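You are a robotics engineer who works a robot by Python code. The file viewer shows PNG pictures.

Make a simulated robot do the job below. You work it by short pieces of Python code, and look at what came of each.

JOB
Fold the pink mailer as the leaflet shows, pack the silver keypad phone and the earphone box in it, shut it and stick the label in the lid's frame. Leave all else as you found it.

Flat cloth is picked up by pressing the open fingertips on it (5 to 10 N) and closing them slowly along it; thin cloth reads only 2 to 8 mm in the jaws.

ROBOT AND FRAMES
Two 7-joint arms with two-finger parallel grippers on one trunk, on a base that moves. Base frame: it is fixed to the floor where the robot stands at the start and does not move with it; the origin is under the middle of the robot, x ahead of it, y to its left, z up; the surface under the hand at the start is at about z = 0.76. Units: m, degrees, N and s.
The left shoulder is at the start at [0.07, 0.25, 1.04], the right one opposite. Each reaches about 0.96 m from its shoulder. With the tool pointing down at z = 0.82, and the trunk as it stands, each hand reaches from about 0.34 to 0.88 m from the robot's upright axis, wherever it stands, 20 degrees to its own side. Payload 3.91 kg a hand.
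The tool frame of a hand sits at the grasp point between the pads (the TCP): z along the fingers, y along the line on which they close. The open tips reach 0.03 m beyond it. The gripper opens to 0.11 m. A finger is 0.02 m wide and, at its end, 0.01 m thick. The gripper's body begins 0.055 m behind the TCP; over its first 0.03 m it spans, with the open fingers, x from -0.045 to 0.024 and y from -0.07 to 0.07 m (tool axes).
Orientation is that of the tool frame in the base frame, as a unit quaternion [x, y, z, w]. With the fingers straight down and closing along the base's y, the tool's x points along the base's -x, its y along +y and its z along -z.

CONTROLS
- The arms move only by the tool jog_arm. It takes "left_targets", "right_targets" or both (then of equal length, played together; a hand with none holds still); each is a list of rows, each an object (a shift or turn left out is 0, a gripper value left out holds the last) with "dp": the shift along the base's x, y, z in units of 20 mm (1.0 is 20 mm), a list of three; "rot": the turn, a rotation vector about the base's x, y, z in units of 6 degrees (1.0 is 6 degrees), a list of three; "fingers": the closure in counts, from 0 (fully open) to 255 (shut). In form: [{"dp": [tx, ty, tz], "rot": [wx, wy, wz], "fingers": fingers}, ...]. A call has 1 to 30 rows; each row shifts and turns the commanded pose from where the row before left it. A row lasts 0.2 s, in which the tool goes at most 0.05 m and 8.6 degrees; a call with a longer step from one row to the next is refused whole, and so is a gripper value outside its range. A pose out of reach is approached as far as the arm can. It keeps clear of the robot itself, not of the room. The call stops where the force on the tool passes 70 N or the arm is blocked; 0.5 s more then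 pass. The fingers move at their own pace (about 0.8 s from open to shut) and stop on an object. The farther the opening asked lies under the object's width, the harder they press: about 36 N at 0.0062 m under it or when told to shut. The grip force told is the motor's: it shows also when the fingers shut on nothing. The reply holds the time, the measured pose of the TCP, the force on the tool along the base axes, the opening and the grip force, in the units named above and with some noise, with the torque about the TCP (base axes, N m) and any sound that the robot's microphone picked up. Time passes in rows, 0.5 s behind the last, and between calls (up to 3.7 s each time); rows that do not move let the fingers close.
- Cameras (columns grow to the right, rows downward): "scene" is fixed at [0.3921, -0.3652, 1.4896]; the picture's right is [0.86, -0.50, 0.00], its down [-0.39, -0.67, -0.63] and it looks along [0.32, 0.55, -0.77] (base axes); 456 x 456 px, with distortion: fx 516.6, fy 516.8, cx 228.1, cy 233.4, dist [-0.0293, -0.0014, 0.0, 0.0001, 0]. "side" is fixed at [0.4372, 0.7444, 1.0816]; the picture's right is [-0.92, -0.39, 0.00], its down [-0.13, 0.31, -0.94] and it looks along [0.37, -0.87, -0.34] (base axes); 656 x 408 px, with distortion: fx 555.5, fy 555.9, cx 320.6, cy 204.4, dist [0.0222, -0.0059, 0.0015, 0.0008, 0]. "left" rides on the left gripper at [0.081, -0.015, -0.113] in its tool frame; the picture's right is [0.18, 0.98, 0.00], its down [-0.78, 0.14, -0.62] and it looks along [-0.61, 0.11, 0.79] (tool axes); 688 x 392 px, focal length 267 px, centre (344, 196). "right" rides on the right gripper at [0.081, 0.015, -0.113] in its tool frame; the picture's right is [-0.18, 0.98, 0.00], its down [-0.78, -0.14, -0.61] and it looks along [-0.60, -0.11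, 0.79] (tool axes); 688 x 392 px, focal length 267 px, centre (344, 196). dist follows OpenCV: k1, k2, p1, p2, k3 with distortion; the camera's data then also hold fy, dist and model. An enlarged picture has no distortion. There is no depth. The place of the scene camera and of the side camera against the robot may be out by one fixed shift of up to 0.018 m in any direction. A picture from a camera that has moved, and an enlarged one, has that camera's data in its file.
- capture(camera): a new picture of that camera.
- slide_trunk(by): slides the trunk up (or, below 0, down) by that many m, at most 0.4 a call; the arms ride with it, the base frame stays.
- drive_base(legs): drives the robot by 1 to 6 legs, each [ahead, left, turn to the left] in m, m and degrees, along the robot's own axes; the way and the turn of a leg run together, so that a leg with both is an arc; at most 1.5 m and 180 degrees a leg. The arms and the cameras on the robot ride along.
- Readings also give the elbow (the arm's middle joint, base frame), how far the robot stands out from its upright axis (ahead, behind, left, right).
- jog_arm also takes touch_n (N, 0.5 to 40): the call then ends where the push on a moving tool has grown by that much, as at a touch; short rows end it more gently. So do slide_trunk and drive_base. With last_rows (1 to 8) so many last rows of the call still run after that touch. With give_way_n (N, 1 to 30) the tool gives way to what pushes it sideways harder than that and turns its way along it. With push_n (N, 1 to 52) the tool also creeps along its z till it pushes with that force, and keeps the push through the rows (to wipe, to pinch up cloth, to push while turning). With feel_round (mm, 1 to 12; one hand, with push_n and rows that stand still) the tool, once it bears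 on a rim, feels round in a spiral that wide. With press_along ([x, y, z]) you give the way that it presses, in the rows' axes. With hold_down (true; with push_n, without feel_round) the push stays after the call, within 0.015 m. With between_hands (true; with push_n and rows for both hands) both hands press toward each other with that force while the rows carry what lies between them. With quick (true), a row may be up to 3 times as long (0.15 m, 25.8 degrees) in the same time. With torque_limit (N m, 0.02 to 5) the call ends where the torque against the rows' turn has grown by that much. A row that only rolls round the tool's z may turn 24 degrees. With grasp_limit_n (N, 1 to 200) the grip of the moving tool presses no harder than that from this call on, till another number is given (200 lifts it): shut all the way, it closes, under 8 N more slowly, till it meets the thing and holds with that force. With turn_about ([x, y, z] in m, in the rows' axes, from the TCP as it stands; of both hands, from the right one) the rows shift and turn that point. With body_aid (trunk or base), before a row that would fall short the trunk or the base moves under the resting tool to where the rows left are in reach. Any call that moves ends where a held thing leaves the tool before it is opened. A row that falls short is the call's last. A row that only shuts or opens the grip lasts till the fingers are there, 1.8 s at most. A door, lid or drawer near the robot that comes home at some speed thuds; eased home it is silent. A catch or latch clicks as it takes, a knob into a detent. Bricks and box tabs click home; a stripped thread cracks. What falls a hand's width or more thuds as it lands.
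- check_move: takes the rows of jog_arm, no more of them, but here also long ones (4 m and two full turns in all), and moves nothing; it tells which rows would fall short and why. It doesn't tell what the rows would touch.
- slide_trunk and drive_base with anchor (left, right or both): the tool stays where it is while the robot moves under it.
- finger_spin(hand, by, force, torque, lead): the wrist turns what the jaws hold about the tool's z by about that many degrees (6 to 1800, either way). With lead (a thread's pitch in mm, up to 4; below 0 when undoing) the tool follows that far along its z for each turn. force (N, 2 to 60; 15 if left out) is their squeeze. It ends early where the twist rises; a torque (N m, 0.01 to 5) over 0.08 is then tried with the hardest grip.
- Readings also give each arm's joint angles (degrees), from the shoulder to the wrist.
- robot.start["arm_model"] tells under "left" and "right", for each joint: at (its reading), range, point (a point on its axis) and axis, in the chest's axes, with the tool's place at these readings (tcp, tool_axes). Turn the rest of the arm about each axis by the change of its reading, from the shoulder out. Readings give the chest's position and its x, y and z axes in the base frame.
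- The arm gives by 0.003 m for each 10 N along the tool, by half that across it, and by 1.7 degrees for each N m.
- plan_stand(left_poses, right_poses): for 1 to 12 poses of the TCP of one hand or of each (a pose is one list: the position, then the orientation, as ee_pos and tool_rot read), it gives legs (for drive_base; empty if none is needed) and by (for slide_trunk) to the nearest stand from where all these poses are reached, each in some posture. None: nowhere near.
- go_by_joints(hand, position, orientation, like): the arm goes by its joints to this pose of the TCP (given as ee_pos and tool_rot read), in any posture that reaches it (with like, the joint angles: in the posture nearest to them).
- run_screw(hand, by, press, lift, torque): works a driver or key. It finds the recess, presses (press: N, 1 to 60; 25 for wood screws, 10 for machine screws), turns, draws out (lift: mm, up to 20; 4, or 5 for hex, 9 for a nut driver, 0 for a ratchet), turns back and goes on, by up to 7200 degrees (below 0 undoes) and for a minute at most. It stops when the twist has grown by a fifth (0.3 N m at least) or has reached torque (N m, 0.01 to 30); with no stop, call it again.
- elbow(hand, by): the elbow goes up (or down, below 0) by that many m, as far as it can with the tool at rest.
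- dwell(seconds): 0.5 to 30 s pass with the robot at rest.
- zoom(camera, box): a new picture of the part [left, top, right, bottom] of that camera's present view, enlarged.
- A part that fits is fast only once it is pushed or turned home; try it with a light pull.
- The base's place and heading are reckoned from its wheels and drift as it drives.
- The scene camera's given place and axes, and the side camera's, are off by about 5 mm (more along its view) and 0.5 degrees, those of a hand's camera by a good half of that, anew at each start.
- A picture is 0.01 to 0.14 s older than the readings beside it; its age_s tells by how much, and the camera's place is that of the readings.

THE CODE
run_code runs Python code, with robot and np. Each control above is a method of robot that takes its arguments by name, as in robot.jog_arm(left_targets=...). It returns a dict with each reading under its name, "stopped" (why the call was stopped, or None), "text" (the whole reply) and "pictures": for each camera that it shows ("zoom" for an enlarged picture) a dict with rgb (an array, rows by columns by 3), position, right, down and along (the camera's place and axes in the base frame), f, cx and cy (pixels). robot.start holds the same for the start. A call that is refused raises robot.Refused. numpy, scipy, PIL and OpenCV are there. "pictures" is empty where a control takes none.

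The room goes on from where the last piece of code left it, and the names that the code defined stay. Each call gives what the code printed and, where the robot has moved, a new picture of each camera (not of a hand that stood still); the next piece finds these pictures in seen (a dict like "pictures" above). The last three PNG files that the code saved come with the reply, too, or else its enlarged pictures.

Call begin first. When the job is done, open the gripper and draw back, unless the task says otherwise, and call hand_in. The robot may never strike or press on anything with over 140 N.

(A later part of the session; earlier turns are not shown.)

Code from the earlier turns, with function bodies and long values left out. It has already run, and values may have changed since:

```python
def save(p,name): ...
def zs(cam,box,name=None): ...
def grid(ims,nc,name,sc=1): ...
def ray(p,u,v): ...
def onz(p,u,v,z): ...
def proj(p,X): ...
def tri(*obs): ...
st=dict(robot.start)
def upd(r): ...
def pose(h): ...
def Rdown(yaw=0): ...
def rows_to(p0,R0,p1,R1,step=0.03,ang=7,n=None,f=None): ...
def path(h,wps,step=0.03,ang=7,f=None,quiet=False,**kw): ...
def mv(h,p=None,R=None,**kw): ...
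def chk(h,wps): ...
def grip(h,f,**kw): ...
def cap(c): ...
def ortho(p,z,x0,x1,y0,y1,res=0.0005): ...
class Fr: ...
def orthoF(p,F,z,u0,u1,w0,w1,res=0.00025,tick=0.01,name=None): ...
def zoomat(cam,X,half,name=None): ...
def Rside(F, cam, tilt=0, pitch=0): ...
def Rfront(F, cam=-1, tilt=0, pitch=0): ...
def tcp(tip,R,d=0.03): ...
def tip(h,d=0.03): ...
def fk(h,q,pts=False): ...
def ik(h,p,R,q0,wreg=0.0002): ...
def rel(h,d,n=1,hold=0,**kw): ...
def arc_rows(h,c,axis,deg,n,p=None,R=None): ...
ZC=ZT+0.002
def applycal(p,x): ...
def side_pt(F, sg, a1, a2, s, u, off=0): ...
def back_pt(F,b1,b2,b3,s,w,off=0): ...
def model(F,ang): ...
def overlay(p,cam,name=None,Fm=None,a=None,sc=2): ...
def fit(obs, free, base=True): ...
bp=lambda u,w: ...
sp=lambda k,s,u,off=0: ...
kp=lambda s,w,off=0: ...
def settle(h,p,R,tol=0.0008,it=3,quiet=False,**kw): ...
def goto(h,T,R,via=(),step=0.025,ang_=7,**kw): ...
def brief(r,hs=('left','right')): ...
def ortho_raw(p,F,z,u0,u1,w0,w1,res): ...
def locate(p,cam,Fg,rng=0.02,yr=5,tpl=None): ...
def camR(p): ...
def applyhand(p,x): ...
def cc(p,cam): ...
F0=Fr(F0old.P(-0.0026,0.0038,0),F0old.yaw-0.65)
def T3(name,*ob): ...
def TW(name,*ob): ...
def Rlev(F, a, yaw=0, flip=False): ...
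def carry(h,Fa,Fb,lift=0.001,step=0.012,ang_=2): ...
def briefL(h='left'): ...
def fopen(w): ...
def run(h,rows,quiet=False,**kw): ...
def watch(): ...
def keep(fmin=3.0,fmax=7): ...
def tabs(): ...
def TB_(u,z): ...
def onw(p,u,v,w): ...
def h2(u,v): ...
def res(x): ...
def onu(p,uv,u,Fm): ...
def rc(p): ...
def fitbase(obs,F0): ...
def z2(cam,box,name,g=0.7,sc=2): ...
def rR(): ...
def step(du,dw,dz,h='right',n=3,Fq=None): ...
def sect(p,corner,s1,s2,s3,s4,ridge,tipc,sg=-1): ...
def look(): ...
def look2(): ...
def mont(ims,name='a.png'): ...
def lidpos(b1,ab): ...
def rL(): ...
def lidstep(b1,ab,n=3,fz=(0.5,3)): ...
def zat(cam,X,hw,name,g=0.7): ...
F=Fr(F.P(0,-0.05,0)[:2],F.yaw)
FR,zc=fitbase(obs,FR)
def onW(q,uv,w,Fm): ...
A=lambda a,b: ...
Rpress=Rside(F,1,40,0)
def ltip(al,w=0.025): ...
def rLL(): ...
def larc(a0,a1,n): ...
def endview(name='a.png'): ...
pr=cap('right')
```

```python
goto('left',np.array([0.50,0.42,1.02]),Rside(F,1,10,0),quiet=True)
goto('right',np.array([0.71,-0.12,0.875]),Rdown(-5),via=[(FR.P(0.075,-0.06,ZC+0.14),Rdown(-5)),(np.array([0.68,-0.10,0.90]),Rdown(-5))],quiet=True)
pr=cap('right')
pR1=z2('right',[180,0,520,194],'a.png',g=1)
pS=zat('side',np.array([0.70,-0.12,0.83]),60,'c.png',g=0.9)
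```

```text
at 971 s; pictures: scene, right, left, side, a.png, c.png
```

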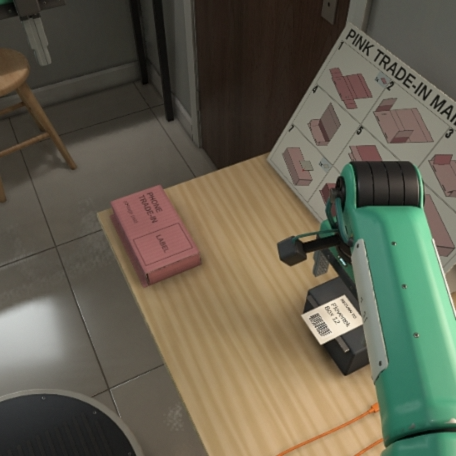

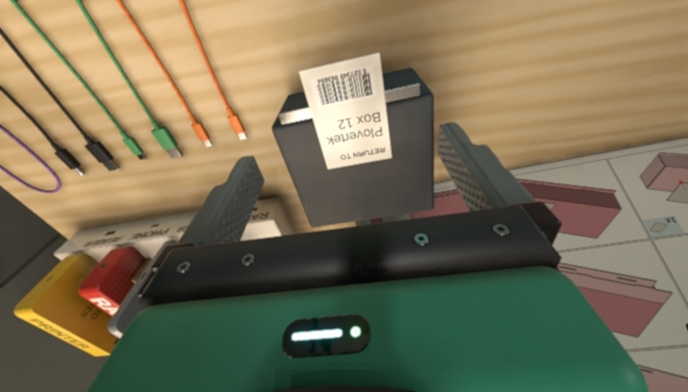

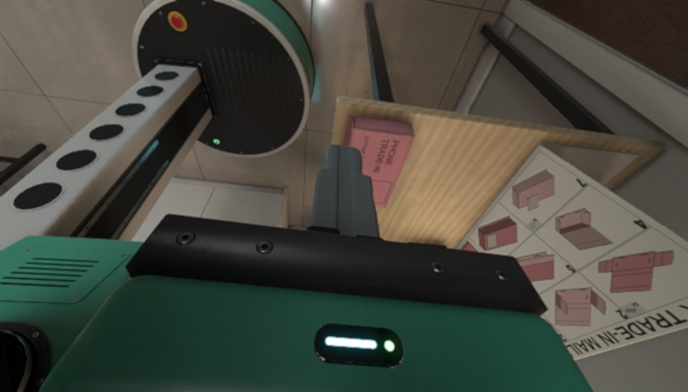

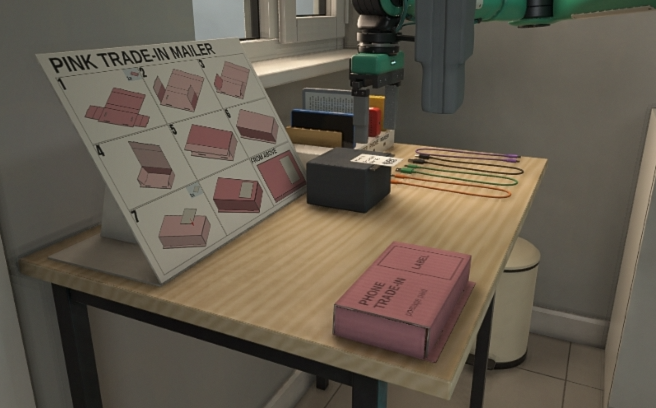

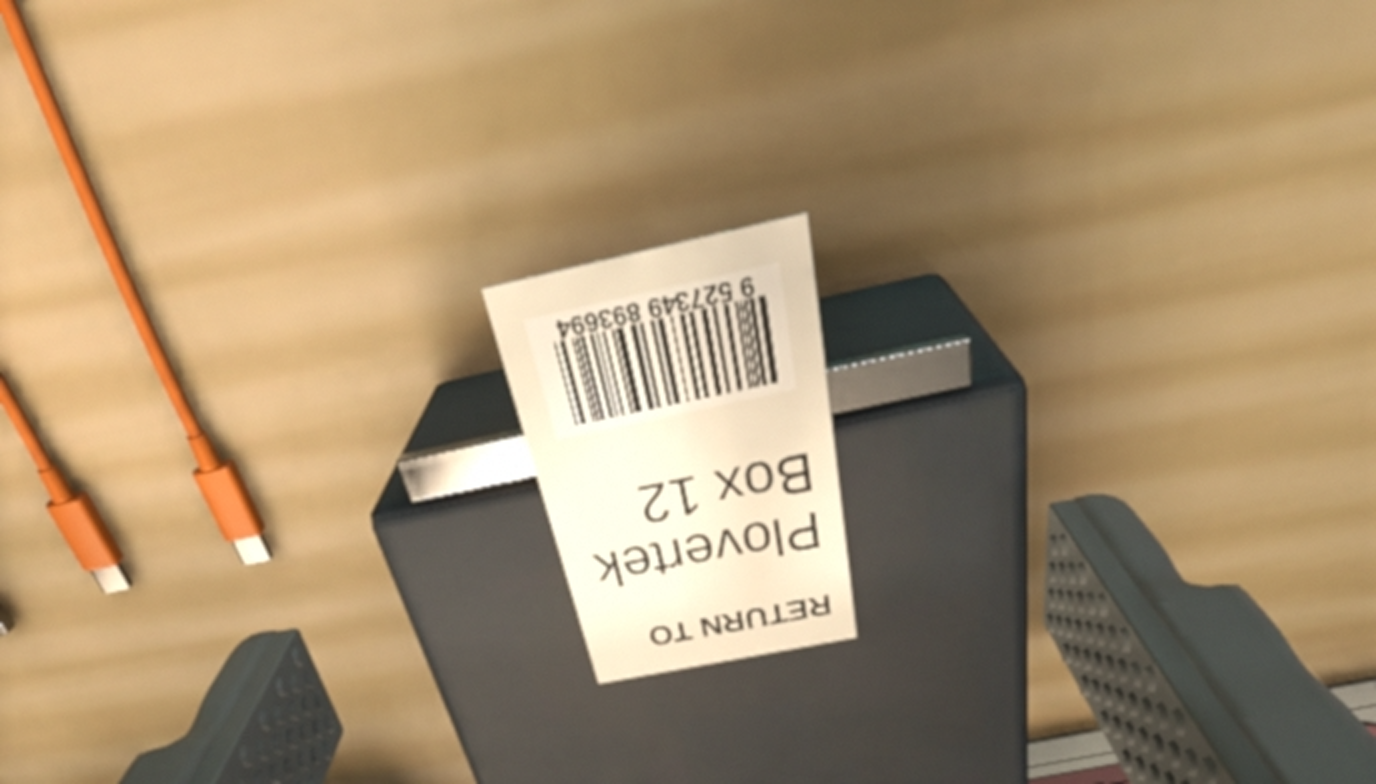

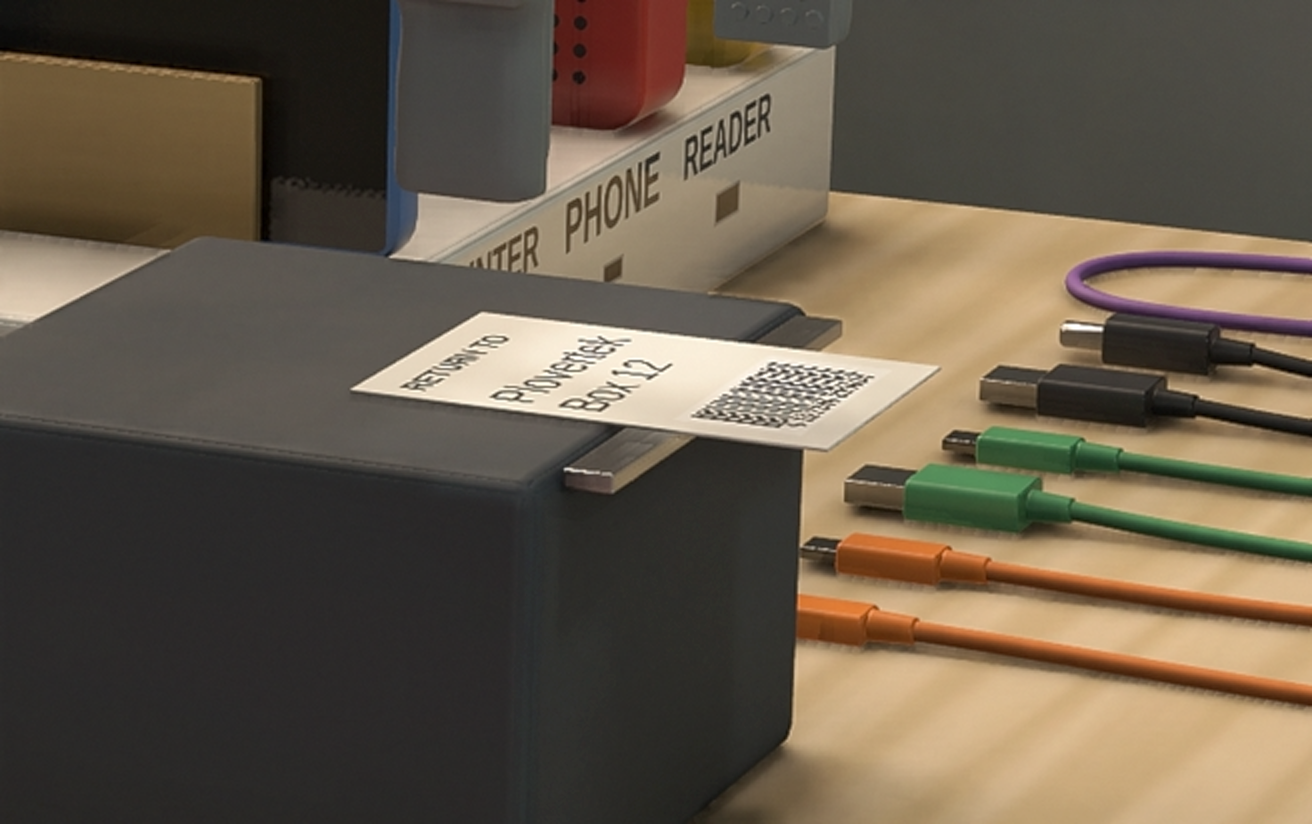

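```python
def tri2(obs):
    A=np.zeros((3,3)); b=np.zeros(3); L=[]
    for q,uv in obs:
        o,d=ray(q,*uv); M=np.eye(3)-np.outer(d,d); A+=M; b+=M@o; L.append((o,M))
    X=np.linalg.solve(A,b); return X,max(np.linalg.norm(M@(X-o)) for o,M in L)
qR=rc(pR1); qS=cc(pS,'side')
pts={'nl':((807,211),(828,450)),'nr':((481,289),(941,367)),'fr':((598,685),(483,312)),'fl':((858,637),(351,390)),'barl':((970,339),(613,474)),'barr':((399,460),(841,321))}
LP={}
for k,(a,b) in pts.items():
    X,e=tri2([(qR,h2(*a)),(qS,h2(*b))]); LP[k]=X; print(k,(X*1000).round(1),round(e*1000,1))
print('len',np.linalg.norm(LP['nl']-LP['fl']),np.linalg.norm(LP['nr']-LP['fr']),'wid',np.linalg.norm(LP['nl']-LP['nr']),np.linalg.norm(LP['fl']-LP['fr']))
d=(LP['fl']+LP['fr']-LP['nl']-LP['nr']); print('yaw',np.degrees(np.arctan2(d[1],d[0])))
z2('side',[145,160,320,268],'a.png',g=0.7);
```

```text
nl [667.1 -87.7 833.7] 0.1
nr [ 664.  -139.7  833.7] 0.3
fr [ 739.  -143.8  834.5] 0.4
fl [742.3 -91.8 834.2] 0.0
barl [692.7 -65.4 833.2] 0.2
barr [ 686.3 -163.8  833.1] 0.4
len 0.07535171749675851 0.07512003504411512 wid 0.052103100829738715 0.052044811371213494
yaw -3.116682435035918
at 971 s; pictures: a.png
```

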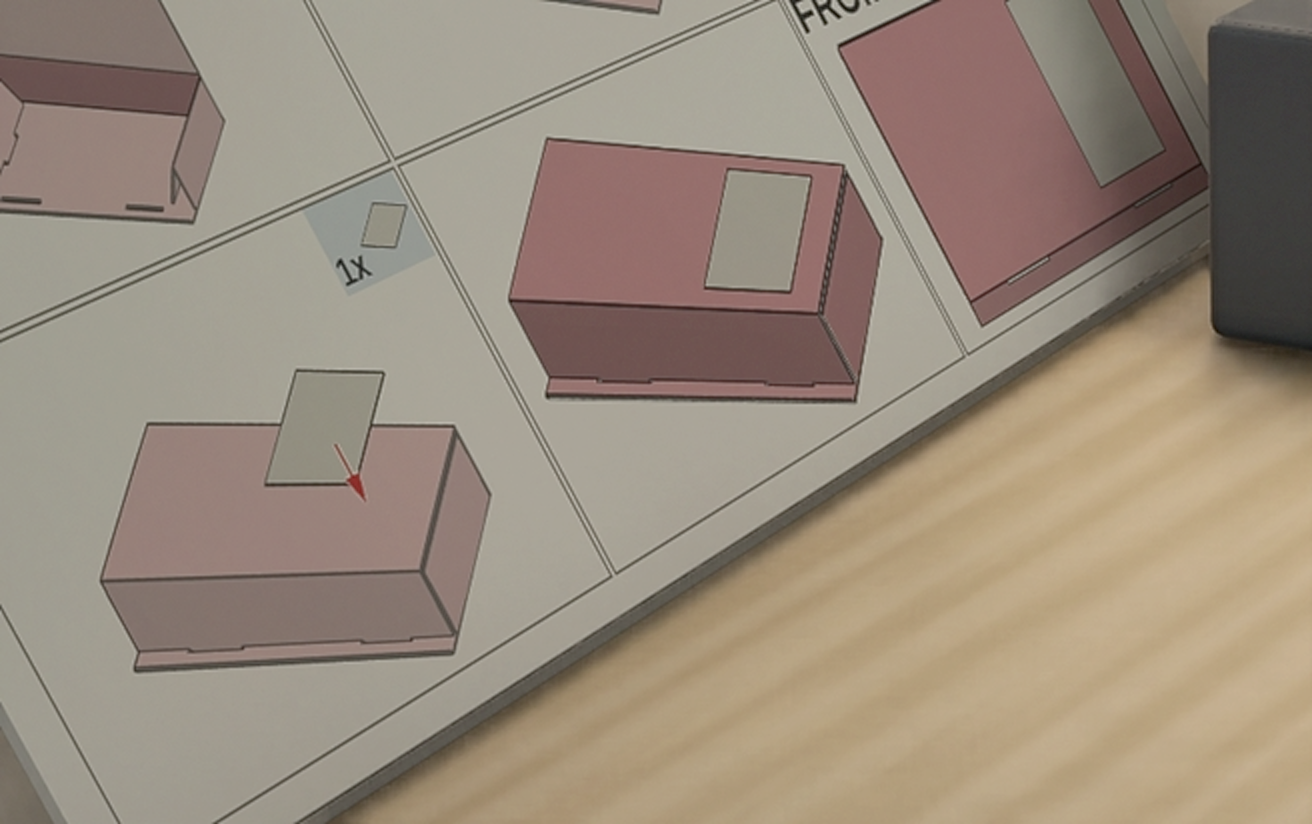

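```python
FR=Fr(FR.P(-0.003,-0.0008,0)[:2],FR.yaw+1.17); F=FR
print(FR.o,FR.yaw,F0.o,F0.yaw, FR.inv(F0.P(0.055,0,0))-[0.055,0,0])
Rf=Rfront(FR,-1,0,0)
grip('right',fopen(0.08),quiet=True)
goto('right',FR.P(-0.012,0,ZC+0.012),Rf,via=[(np.array([0.66,-0.10,0.90]),Rdown(-5)),(FR.P(-0.012,0,ZC+0.09),Rf),(FR.P(-0.012,0,ZC+0.04),Rf)],quiet=True); rR()
pS=zat('side',FR.P(0.03,0.0,ZC+0.02),110,'a.png')
```

```text
[0.5075 0.2075] -3.6056491628591596 [0.5542 0.146  0.    ] -13.85 [ 0.0497 -0.0682  0.    ]
R tip [-13.8   0.2  12.4] F uwz [ 0.1 -0.7 -0.7] open 79.7 g 0.1 | L F [-1.1  0.4 -0.6]
at 980 s; pictures: scene, right, side, a.png
```

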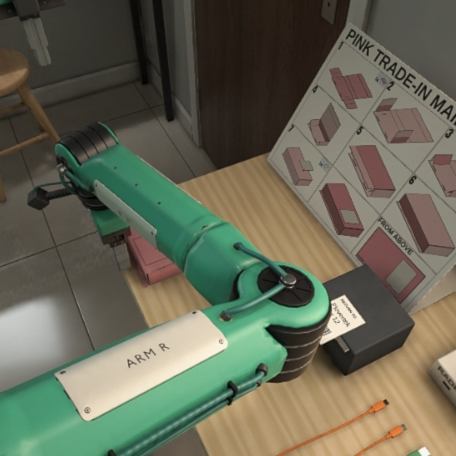

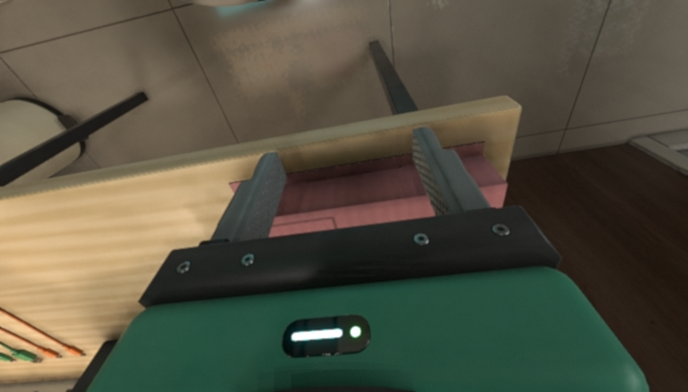

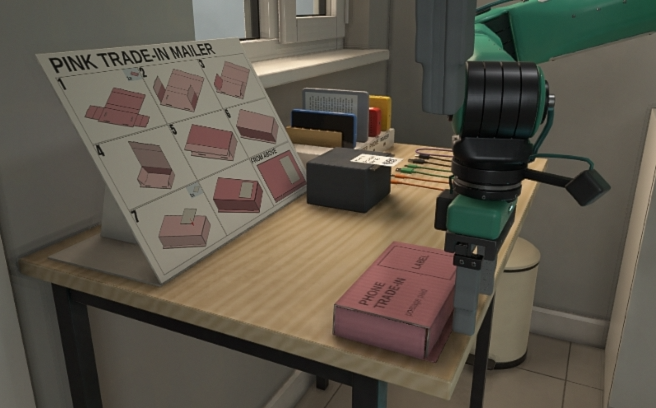

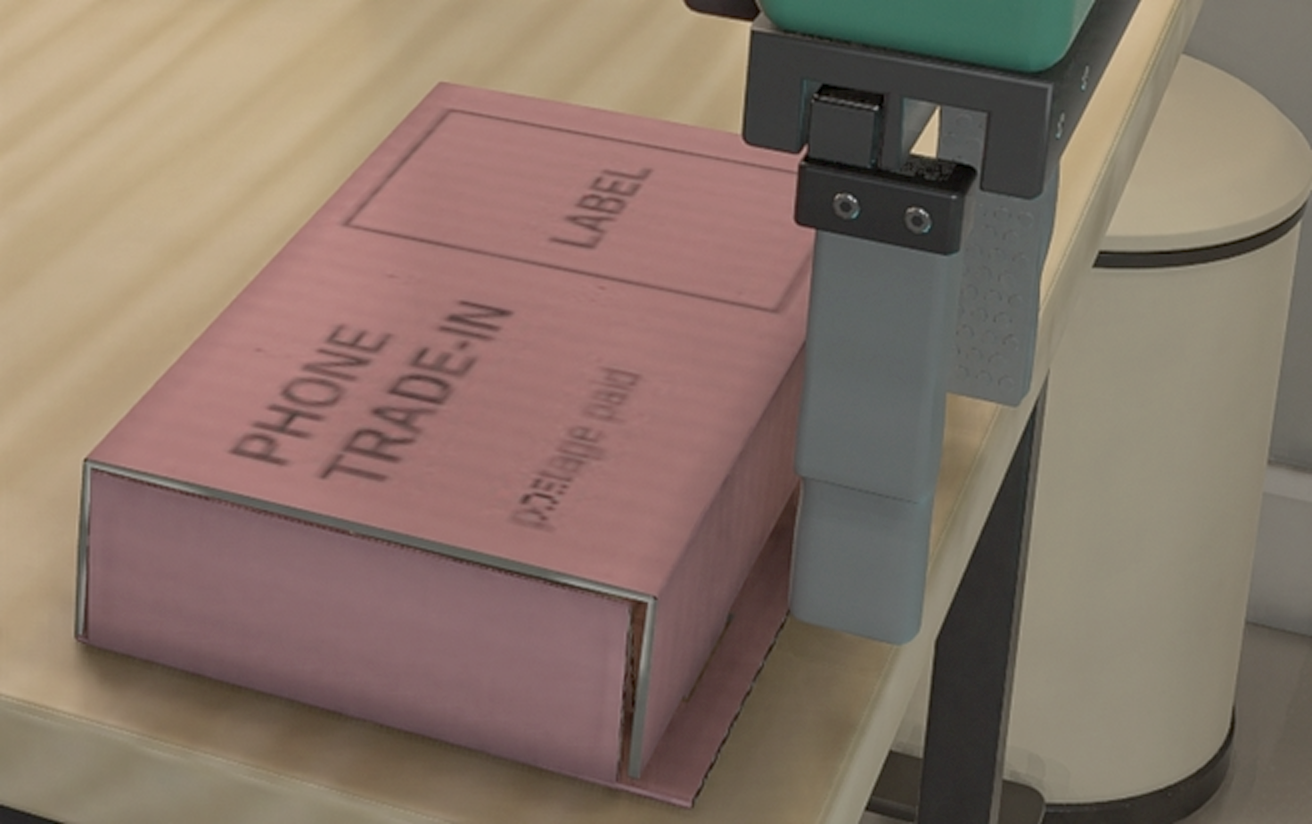

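```python
r=rel('right',0.051*FR.U,n=20,hold=3,quiet=True,touch_n=5); rR()
du=FR.inv(tip('right'))[0]-(-0.0025); print('moved',du)
rel('right',-0.012*FR.U,n=3,quiet=True)
FR=Fr(FR.P(du,0,0)[:2],FR.yaw); F=FR
goto('right',np.array([0.56,-0.12,0.93]),Rdown(-3),via=[(FR.P(-0.02,0,ZC+0.10),Rf)],quiet=True)
Rl=Rside(FR,1,0,0)
grip('left',fopen(0.05),quiet=True)
chk('left',[(tcp(FR.P(0.057,0.115,ZC+0.09),Rl),Rl),(tcp(FR.P(0.057,0.115,ZC+0.012),Rl),Rl),(tcp(FR.P(0.057,0.04,ZC+0.012),Rl),Rl)])
goto('left',FR.P(0.057,0.114,ZC+0.012),Rl,via=[(FR.P(0.057,0.114,ZC+0.09),Rl),(FR.P(0.057,0.114,ZC+0.04),Rl)],quiet=True); rLL()
pC=zat('scene',FR.P(0.05,0.02,ZC+0.02),80,'a.png',g=0.9)
```

```text
R tip [34.6  0.9 12.2] F uwz [0.1 0.8 0.6] open 79.7 g 0.1 | L F [ 0.3 -0.4  0.6]
moved 0.0371287670020896
every row is in reach
L tip [ 55.7 113.3  10.1] F uwz [ 0.3 -0.2 -1.3] | R tip [  34.8 -321.9  168. ] [-0.  -0.8 -0.8]
at 998 s; pictures: scene, right, left, side, a.png
```

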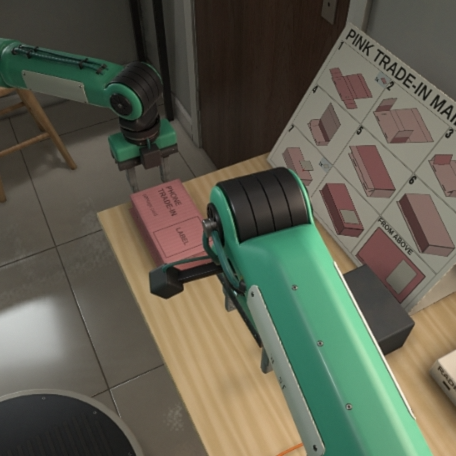

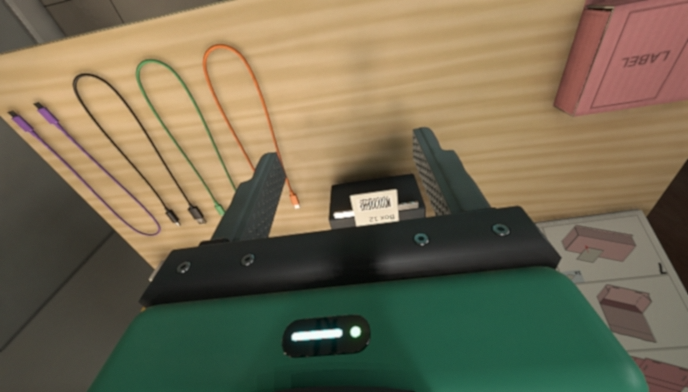

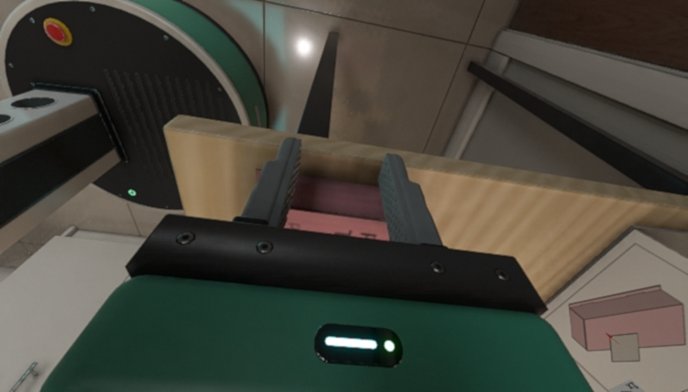

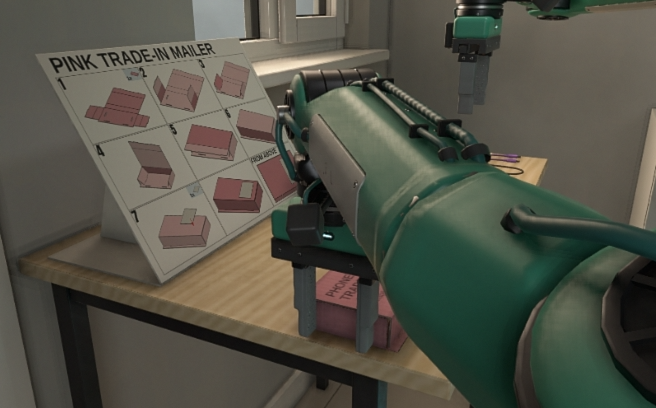

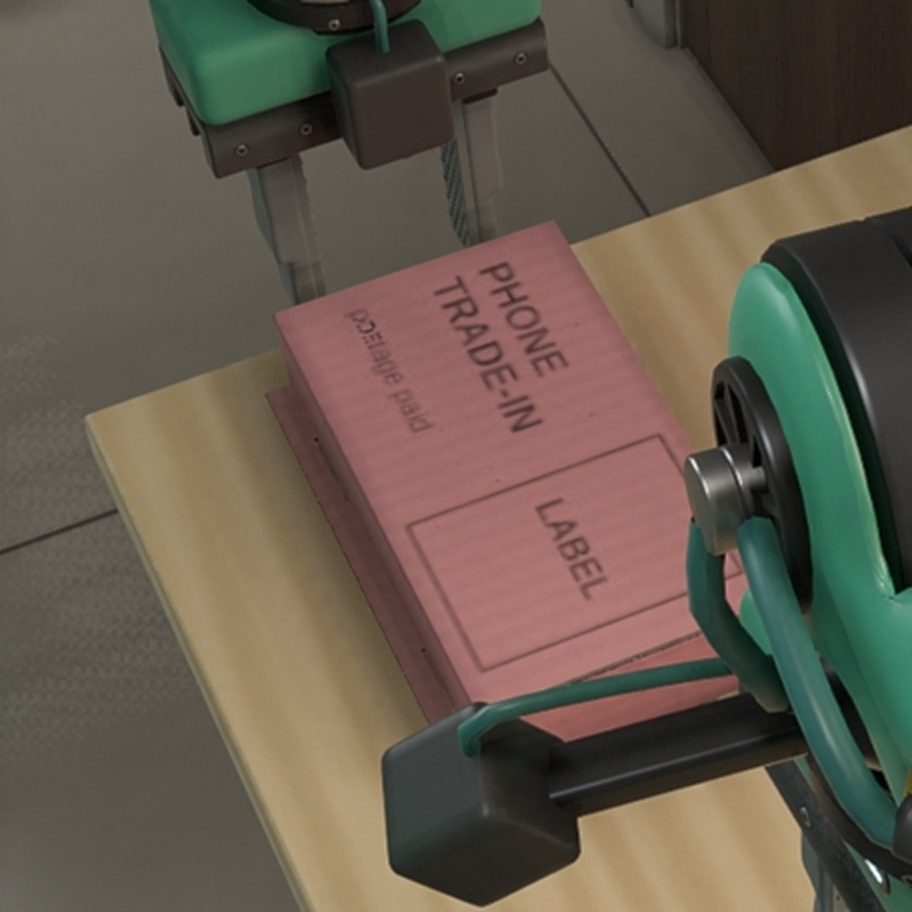

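```python
r=rel('left',-0.070*FR.W,n=25,hold=3,quiet=True,touch_n=5); rLL()
dw=FR.inv(tip('left'))[1]-0.099; print('moved',dw)
rel('left',0.012*FR.W,n=3,quiet=True)
FR=Fr(FR.P(0,dw,0)[:2],FR.yaw); F=FR
goto('left',np.array([0.50,0.42,1.02]),Rside(F,1,10,0),via=[(FR.P(0.057,0.114,ZC+0.10),Rl)],quiet=True)
# right hand over the label, jaws a little wider than it
LY=-3.12; LF_=Fr([0.66555,-0.1137],LY); ZL=0.8339
Rl_=Rdown(LY)
grip('right',fopen(0.066),quiet=True)
goto('right',LF_.P(0.010,0,ZL+0.012),Rl_,via=[(LF_.P(0.0,0,ZL+0.06),Rl_)],quiet=True)
print(LF_.inv(tip('right')))
pR1=z2('right',[230,70,470,207],'a.png',g=1)
pS=zat('side',LF_.P(0.02,0,ZL),55,'b.png',g=0.9)
```

```text
L tip [55.8 44.7 11. ] F uwz [-0.2 -0.1 -0.5] | R tip [  36.8 -323.4  167.3] [-0.1  0.4 -0.5]
moved -0.05425234537497036
[ 0.0093 -0.001   0.8463]
at 1017 s; pictures: scene, right, left, side, a.png, b.png
```

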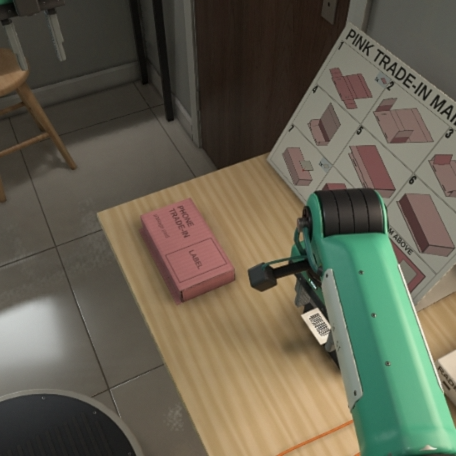

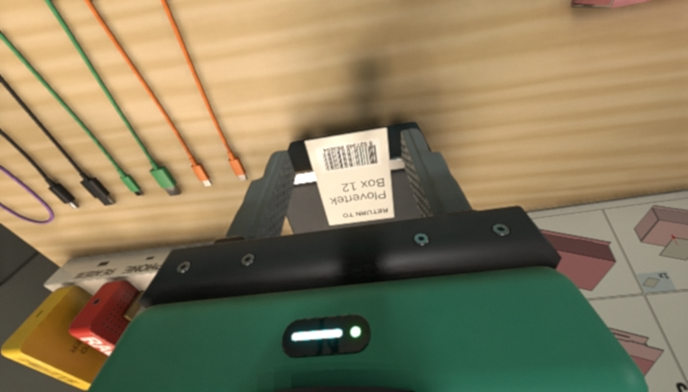

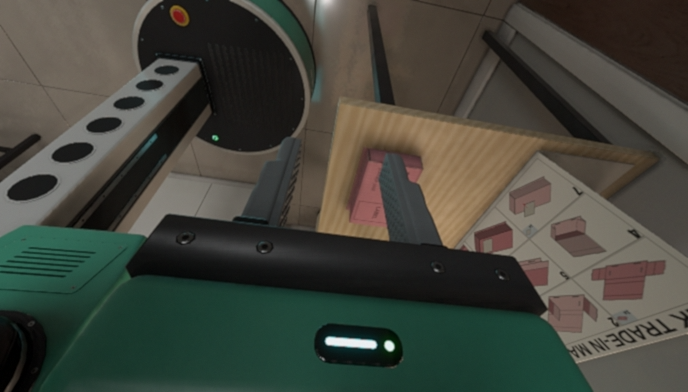

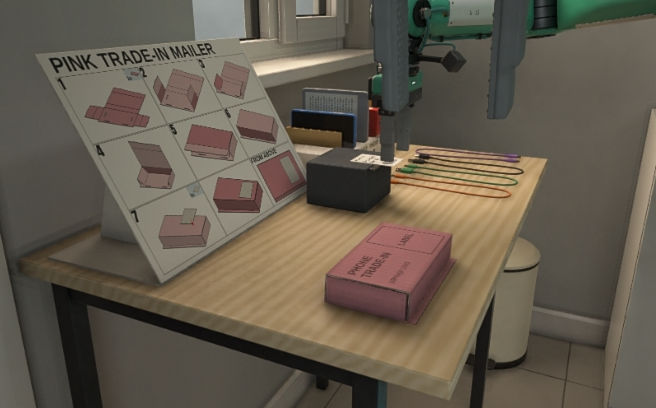

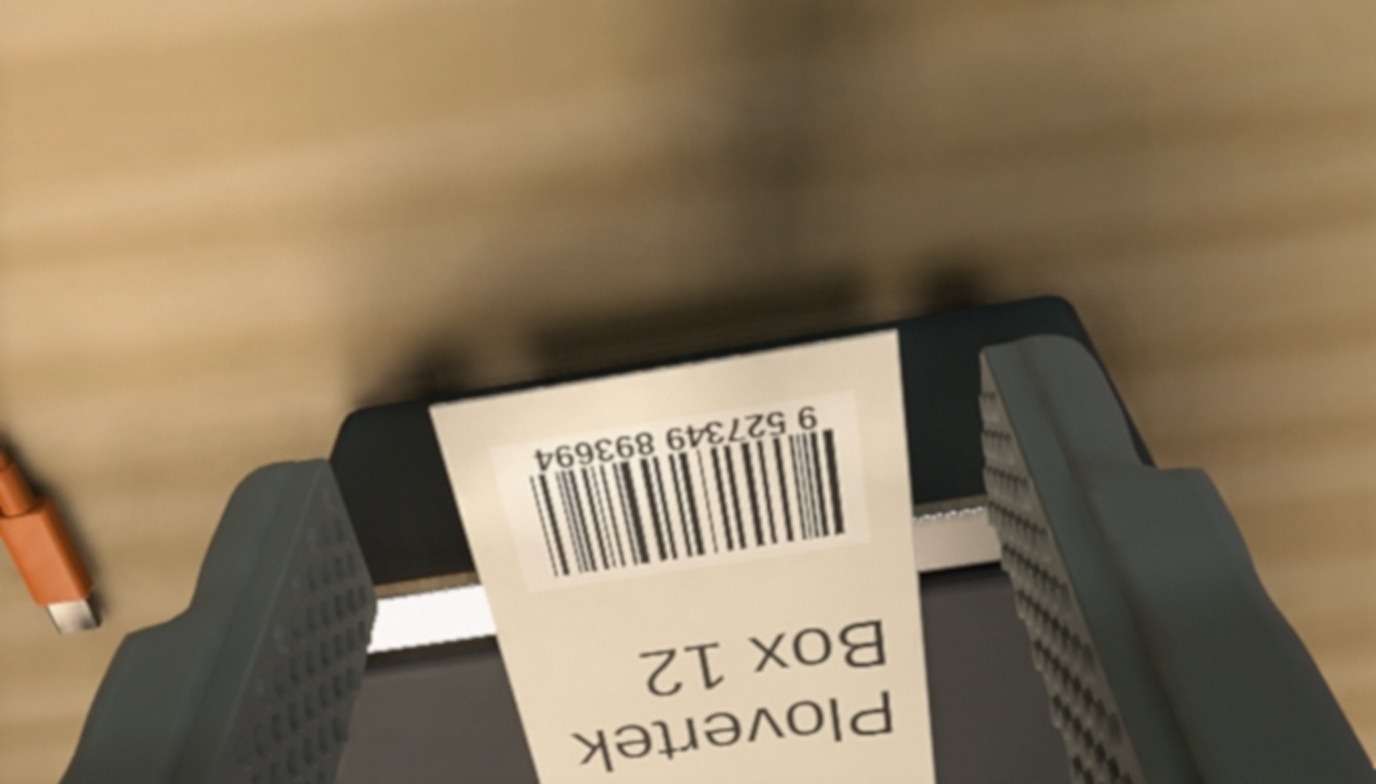

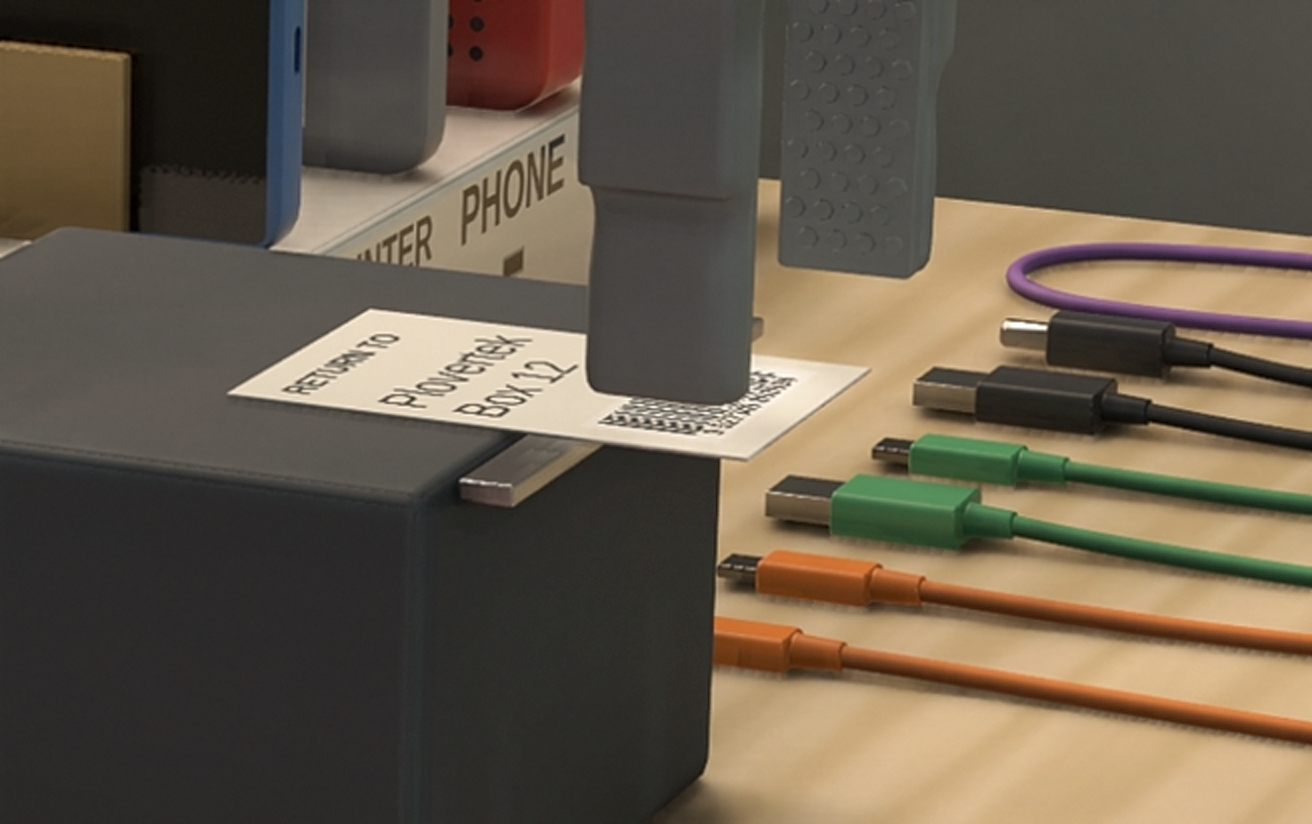

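```python
qR=rc(pR1); qS=cc(pS,'side')
for z in (0.832,0.834,0.836):
    a=LF_.inv(onz(qR,*h2(898,329),z)); b=LF_.inv(onz(qR,*h2(429,405),z)); c=LF_.inv(onz(qR,*h2(934,783),z)); d=LF_.inv(onz(qR,*h2(540,783),z))
    print(z,(a*1e3).round(1),(b*1e3).round(1),(c*1e3).round(1),(d*1e3).round(1),np.linalg.norm(a-b).round(4))
for n,a,b in (('nl',(898,329),(748,459)),('nr',(429,405),(870,369)),('right finger inner front',(329,459),(908,278))):
    X,e=tri2([(qR,h2(*a)),(qS,h2(*b))]); print(n,(LF_.inv(X)*1e3).round(1),round(e*1e3,1))
print(LF_.inv(tip('right'))*1e3, st['right_width'])
```

```text
0.832 [  1.6  25.3 832. ] [  1.3 -27.4 832. ] [ 67.2  24.8 832. ] [ 57.8 -27.5 832. ] 0.0527
0.834 [  0.7  25.2 834. ] [  0.3 -26.9 834. ] [ 65.5  24.7 834. ] [ 56.2 -27.  834. ] 0.052
0.836 [ -0.2  25.  836. ] [ -0.6 -26.4 836. ] [ 63.7  24.5 836. ] [ 54.5 -26.5 836. ] 0.0514
nl [  0.6  25.2 833.6] 0.3
nr [  0.2 -27.  833.5] 0.3
right finger inner front [ -1.4 -36.3 844.9] 0.9
[  9.3179  -0.9943 846.3   ] 0.0674
at 1017 s; pictures: none, as the robot has not moved
```

```python
r=rel('right',0.001*LF_.U+0.0005*LF_.W+[0,0,-0.015],n=8,hold=3,quiet=True,touch_n=3)
print((LF_.inv(tip('right'))*1e3).round(1),st['right_contact_force'])
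grip('right',fopen(0.059),quiet=True)
pR1=z2('right',[230,70,470,207],'a.png',g=1)
pS=zat('side',LF_.P(0.02,0,ZL),55,'b.png',g=0.9)
```

```text
[  8.1  -0.1 830.8] [-0.2, 0.0, -0.1]
at 1021 s; pictures: scene, right, side, a.png, b.png
```

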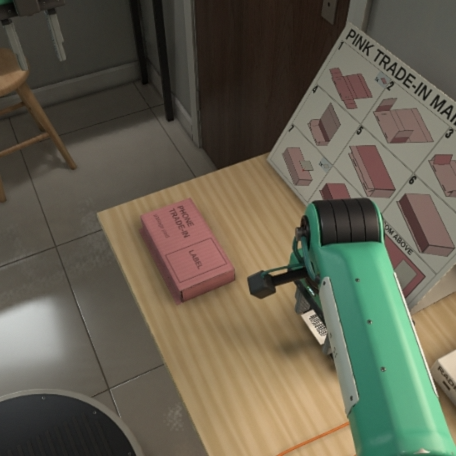

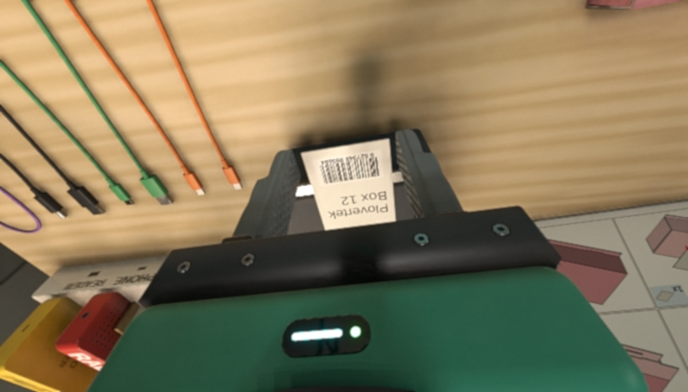

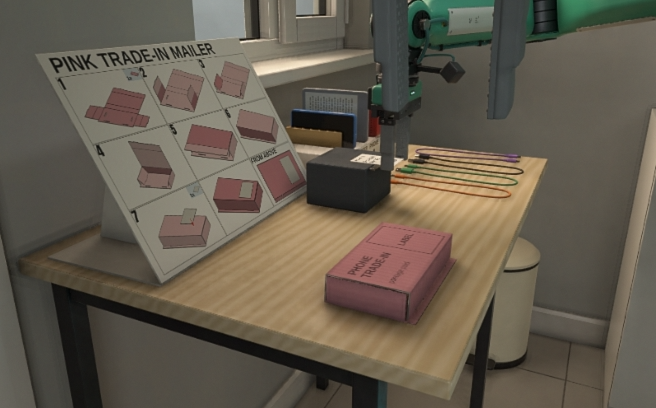

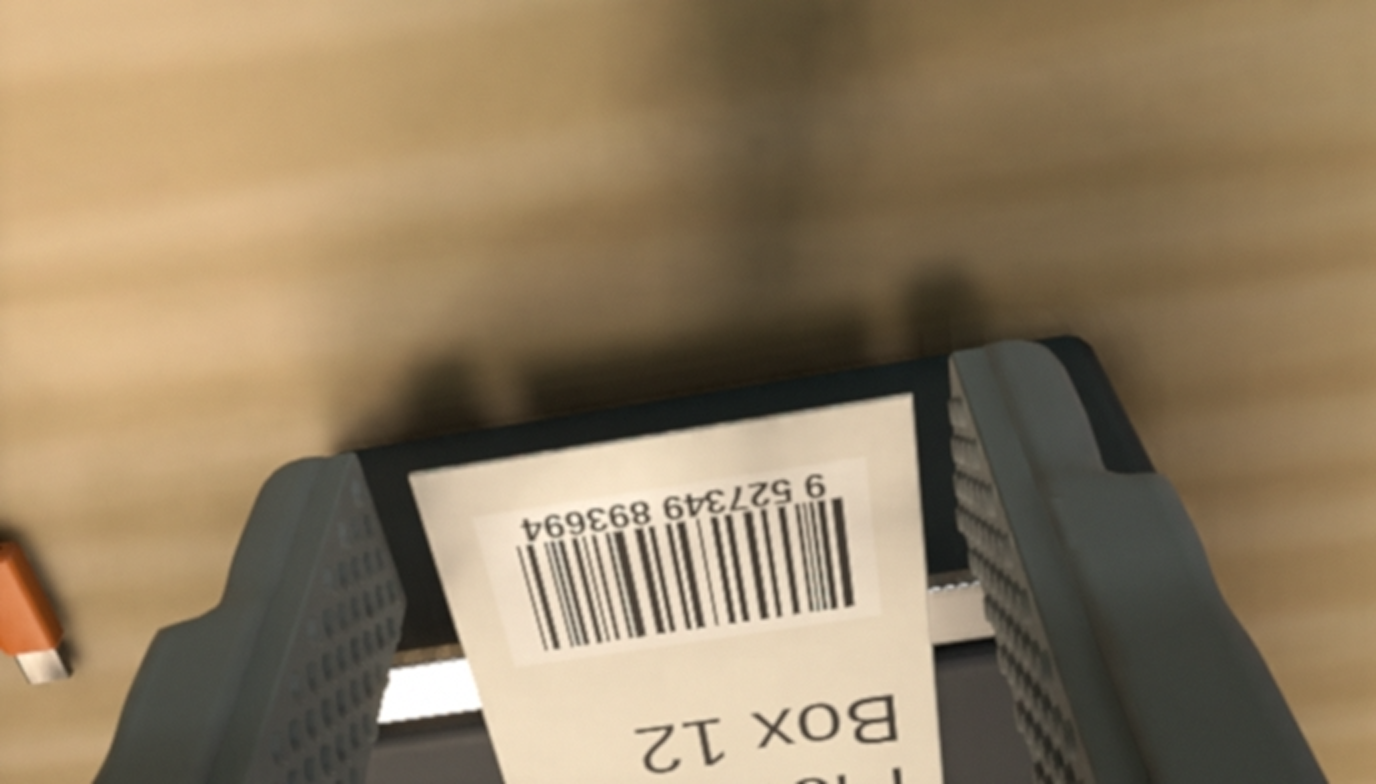

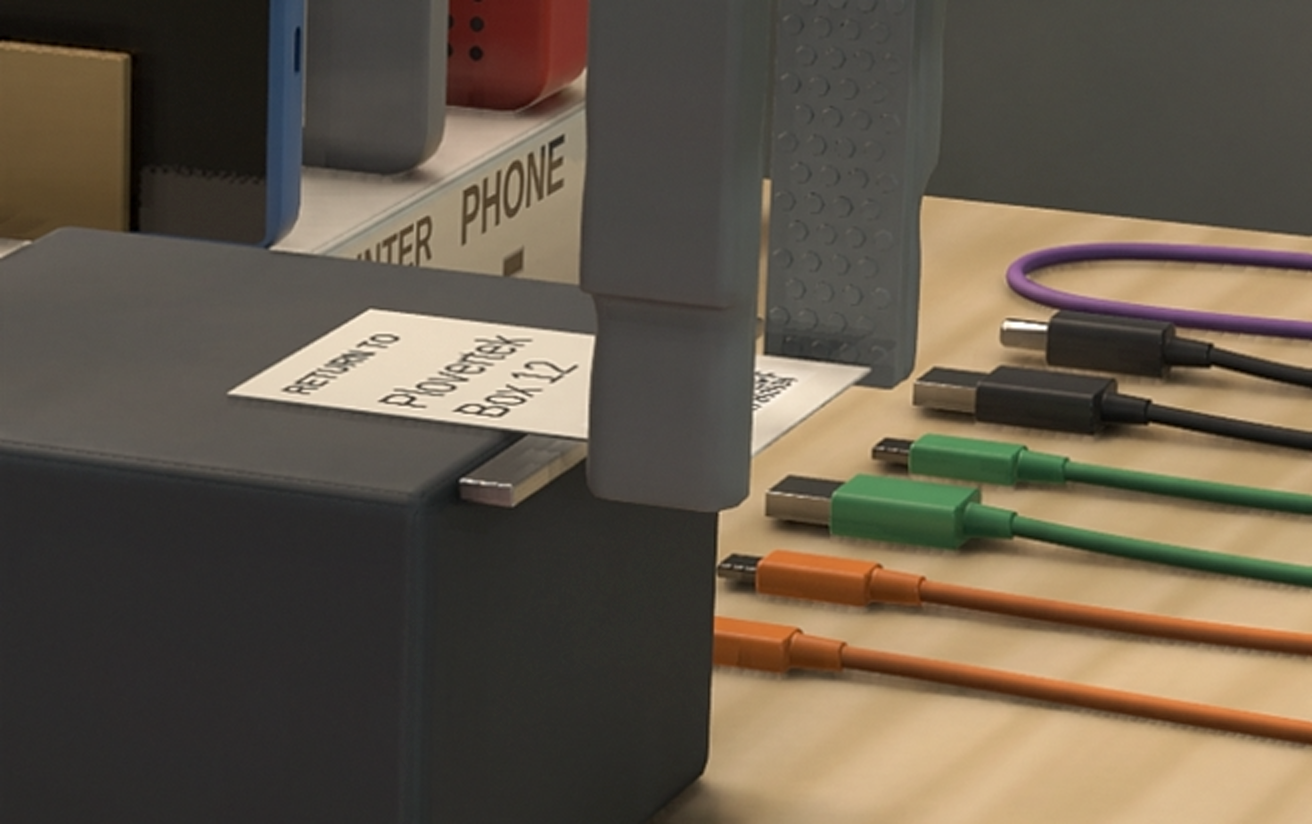

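```python
r=rel('right',0.0025*LF_.U+0.0006*LF_.W+[0,0,0.0008],n=3,hold=3,quiet=True)
print((LF_.inv(tip('right'))*1e3).round(1),st['right_contact_force'])
r=run('right',[{'fingers':fopen(0.046)}],grasp_limit_n=4,quiet=True)
r=run('right',[{},{},{}],quiet=True)
print((LF_.inv(tip('right'))*1e3).round(1),st['right_contact_force'],st['right_width'],st['right_gripper_force'])
pR1=z2('right',[230,70,470,207],'a.png',g=1)
pS=zat('side',LF_.P(0.02,0,ZL),55,'b.png',g=0.9)
```

```text
[ 12.8  -0.5 831.1] [-0.5, -0.1, -0.5]
[ 12.7  -0.1 831.1] [-0.6, 1.2, -0.1] 0.0517 4.5
at 1025 s; pictures: scene, right, side, a.png, b.png
```

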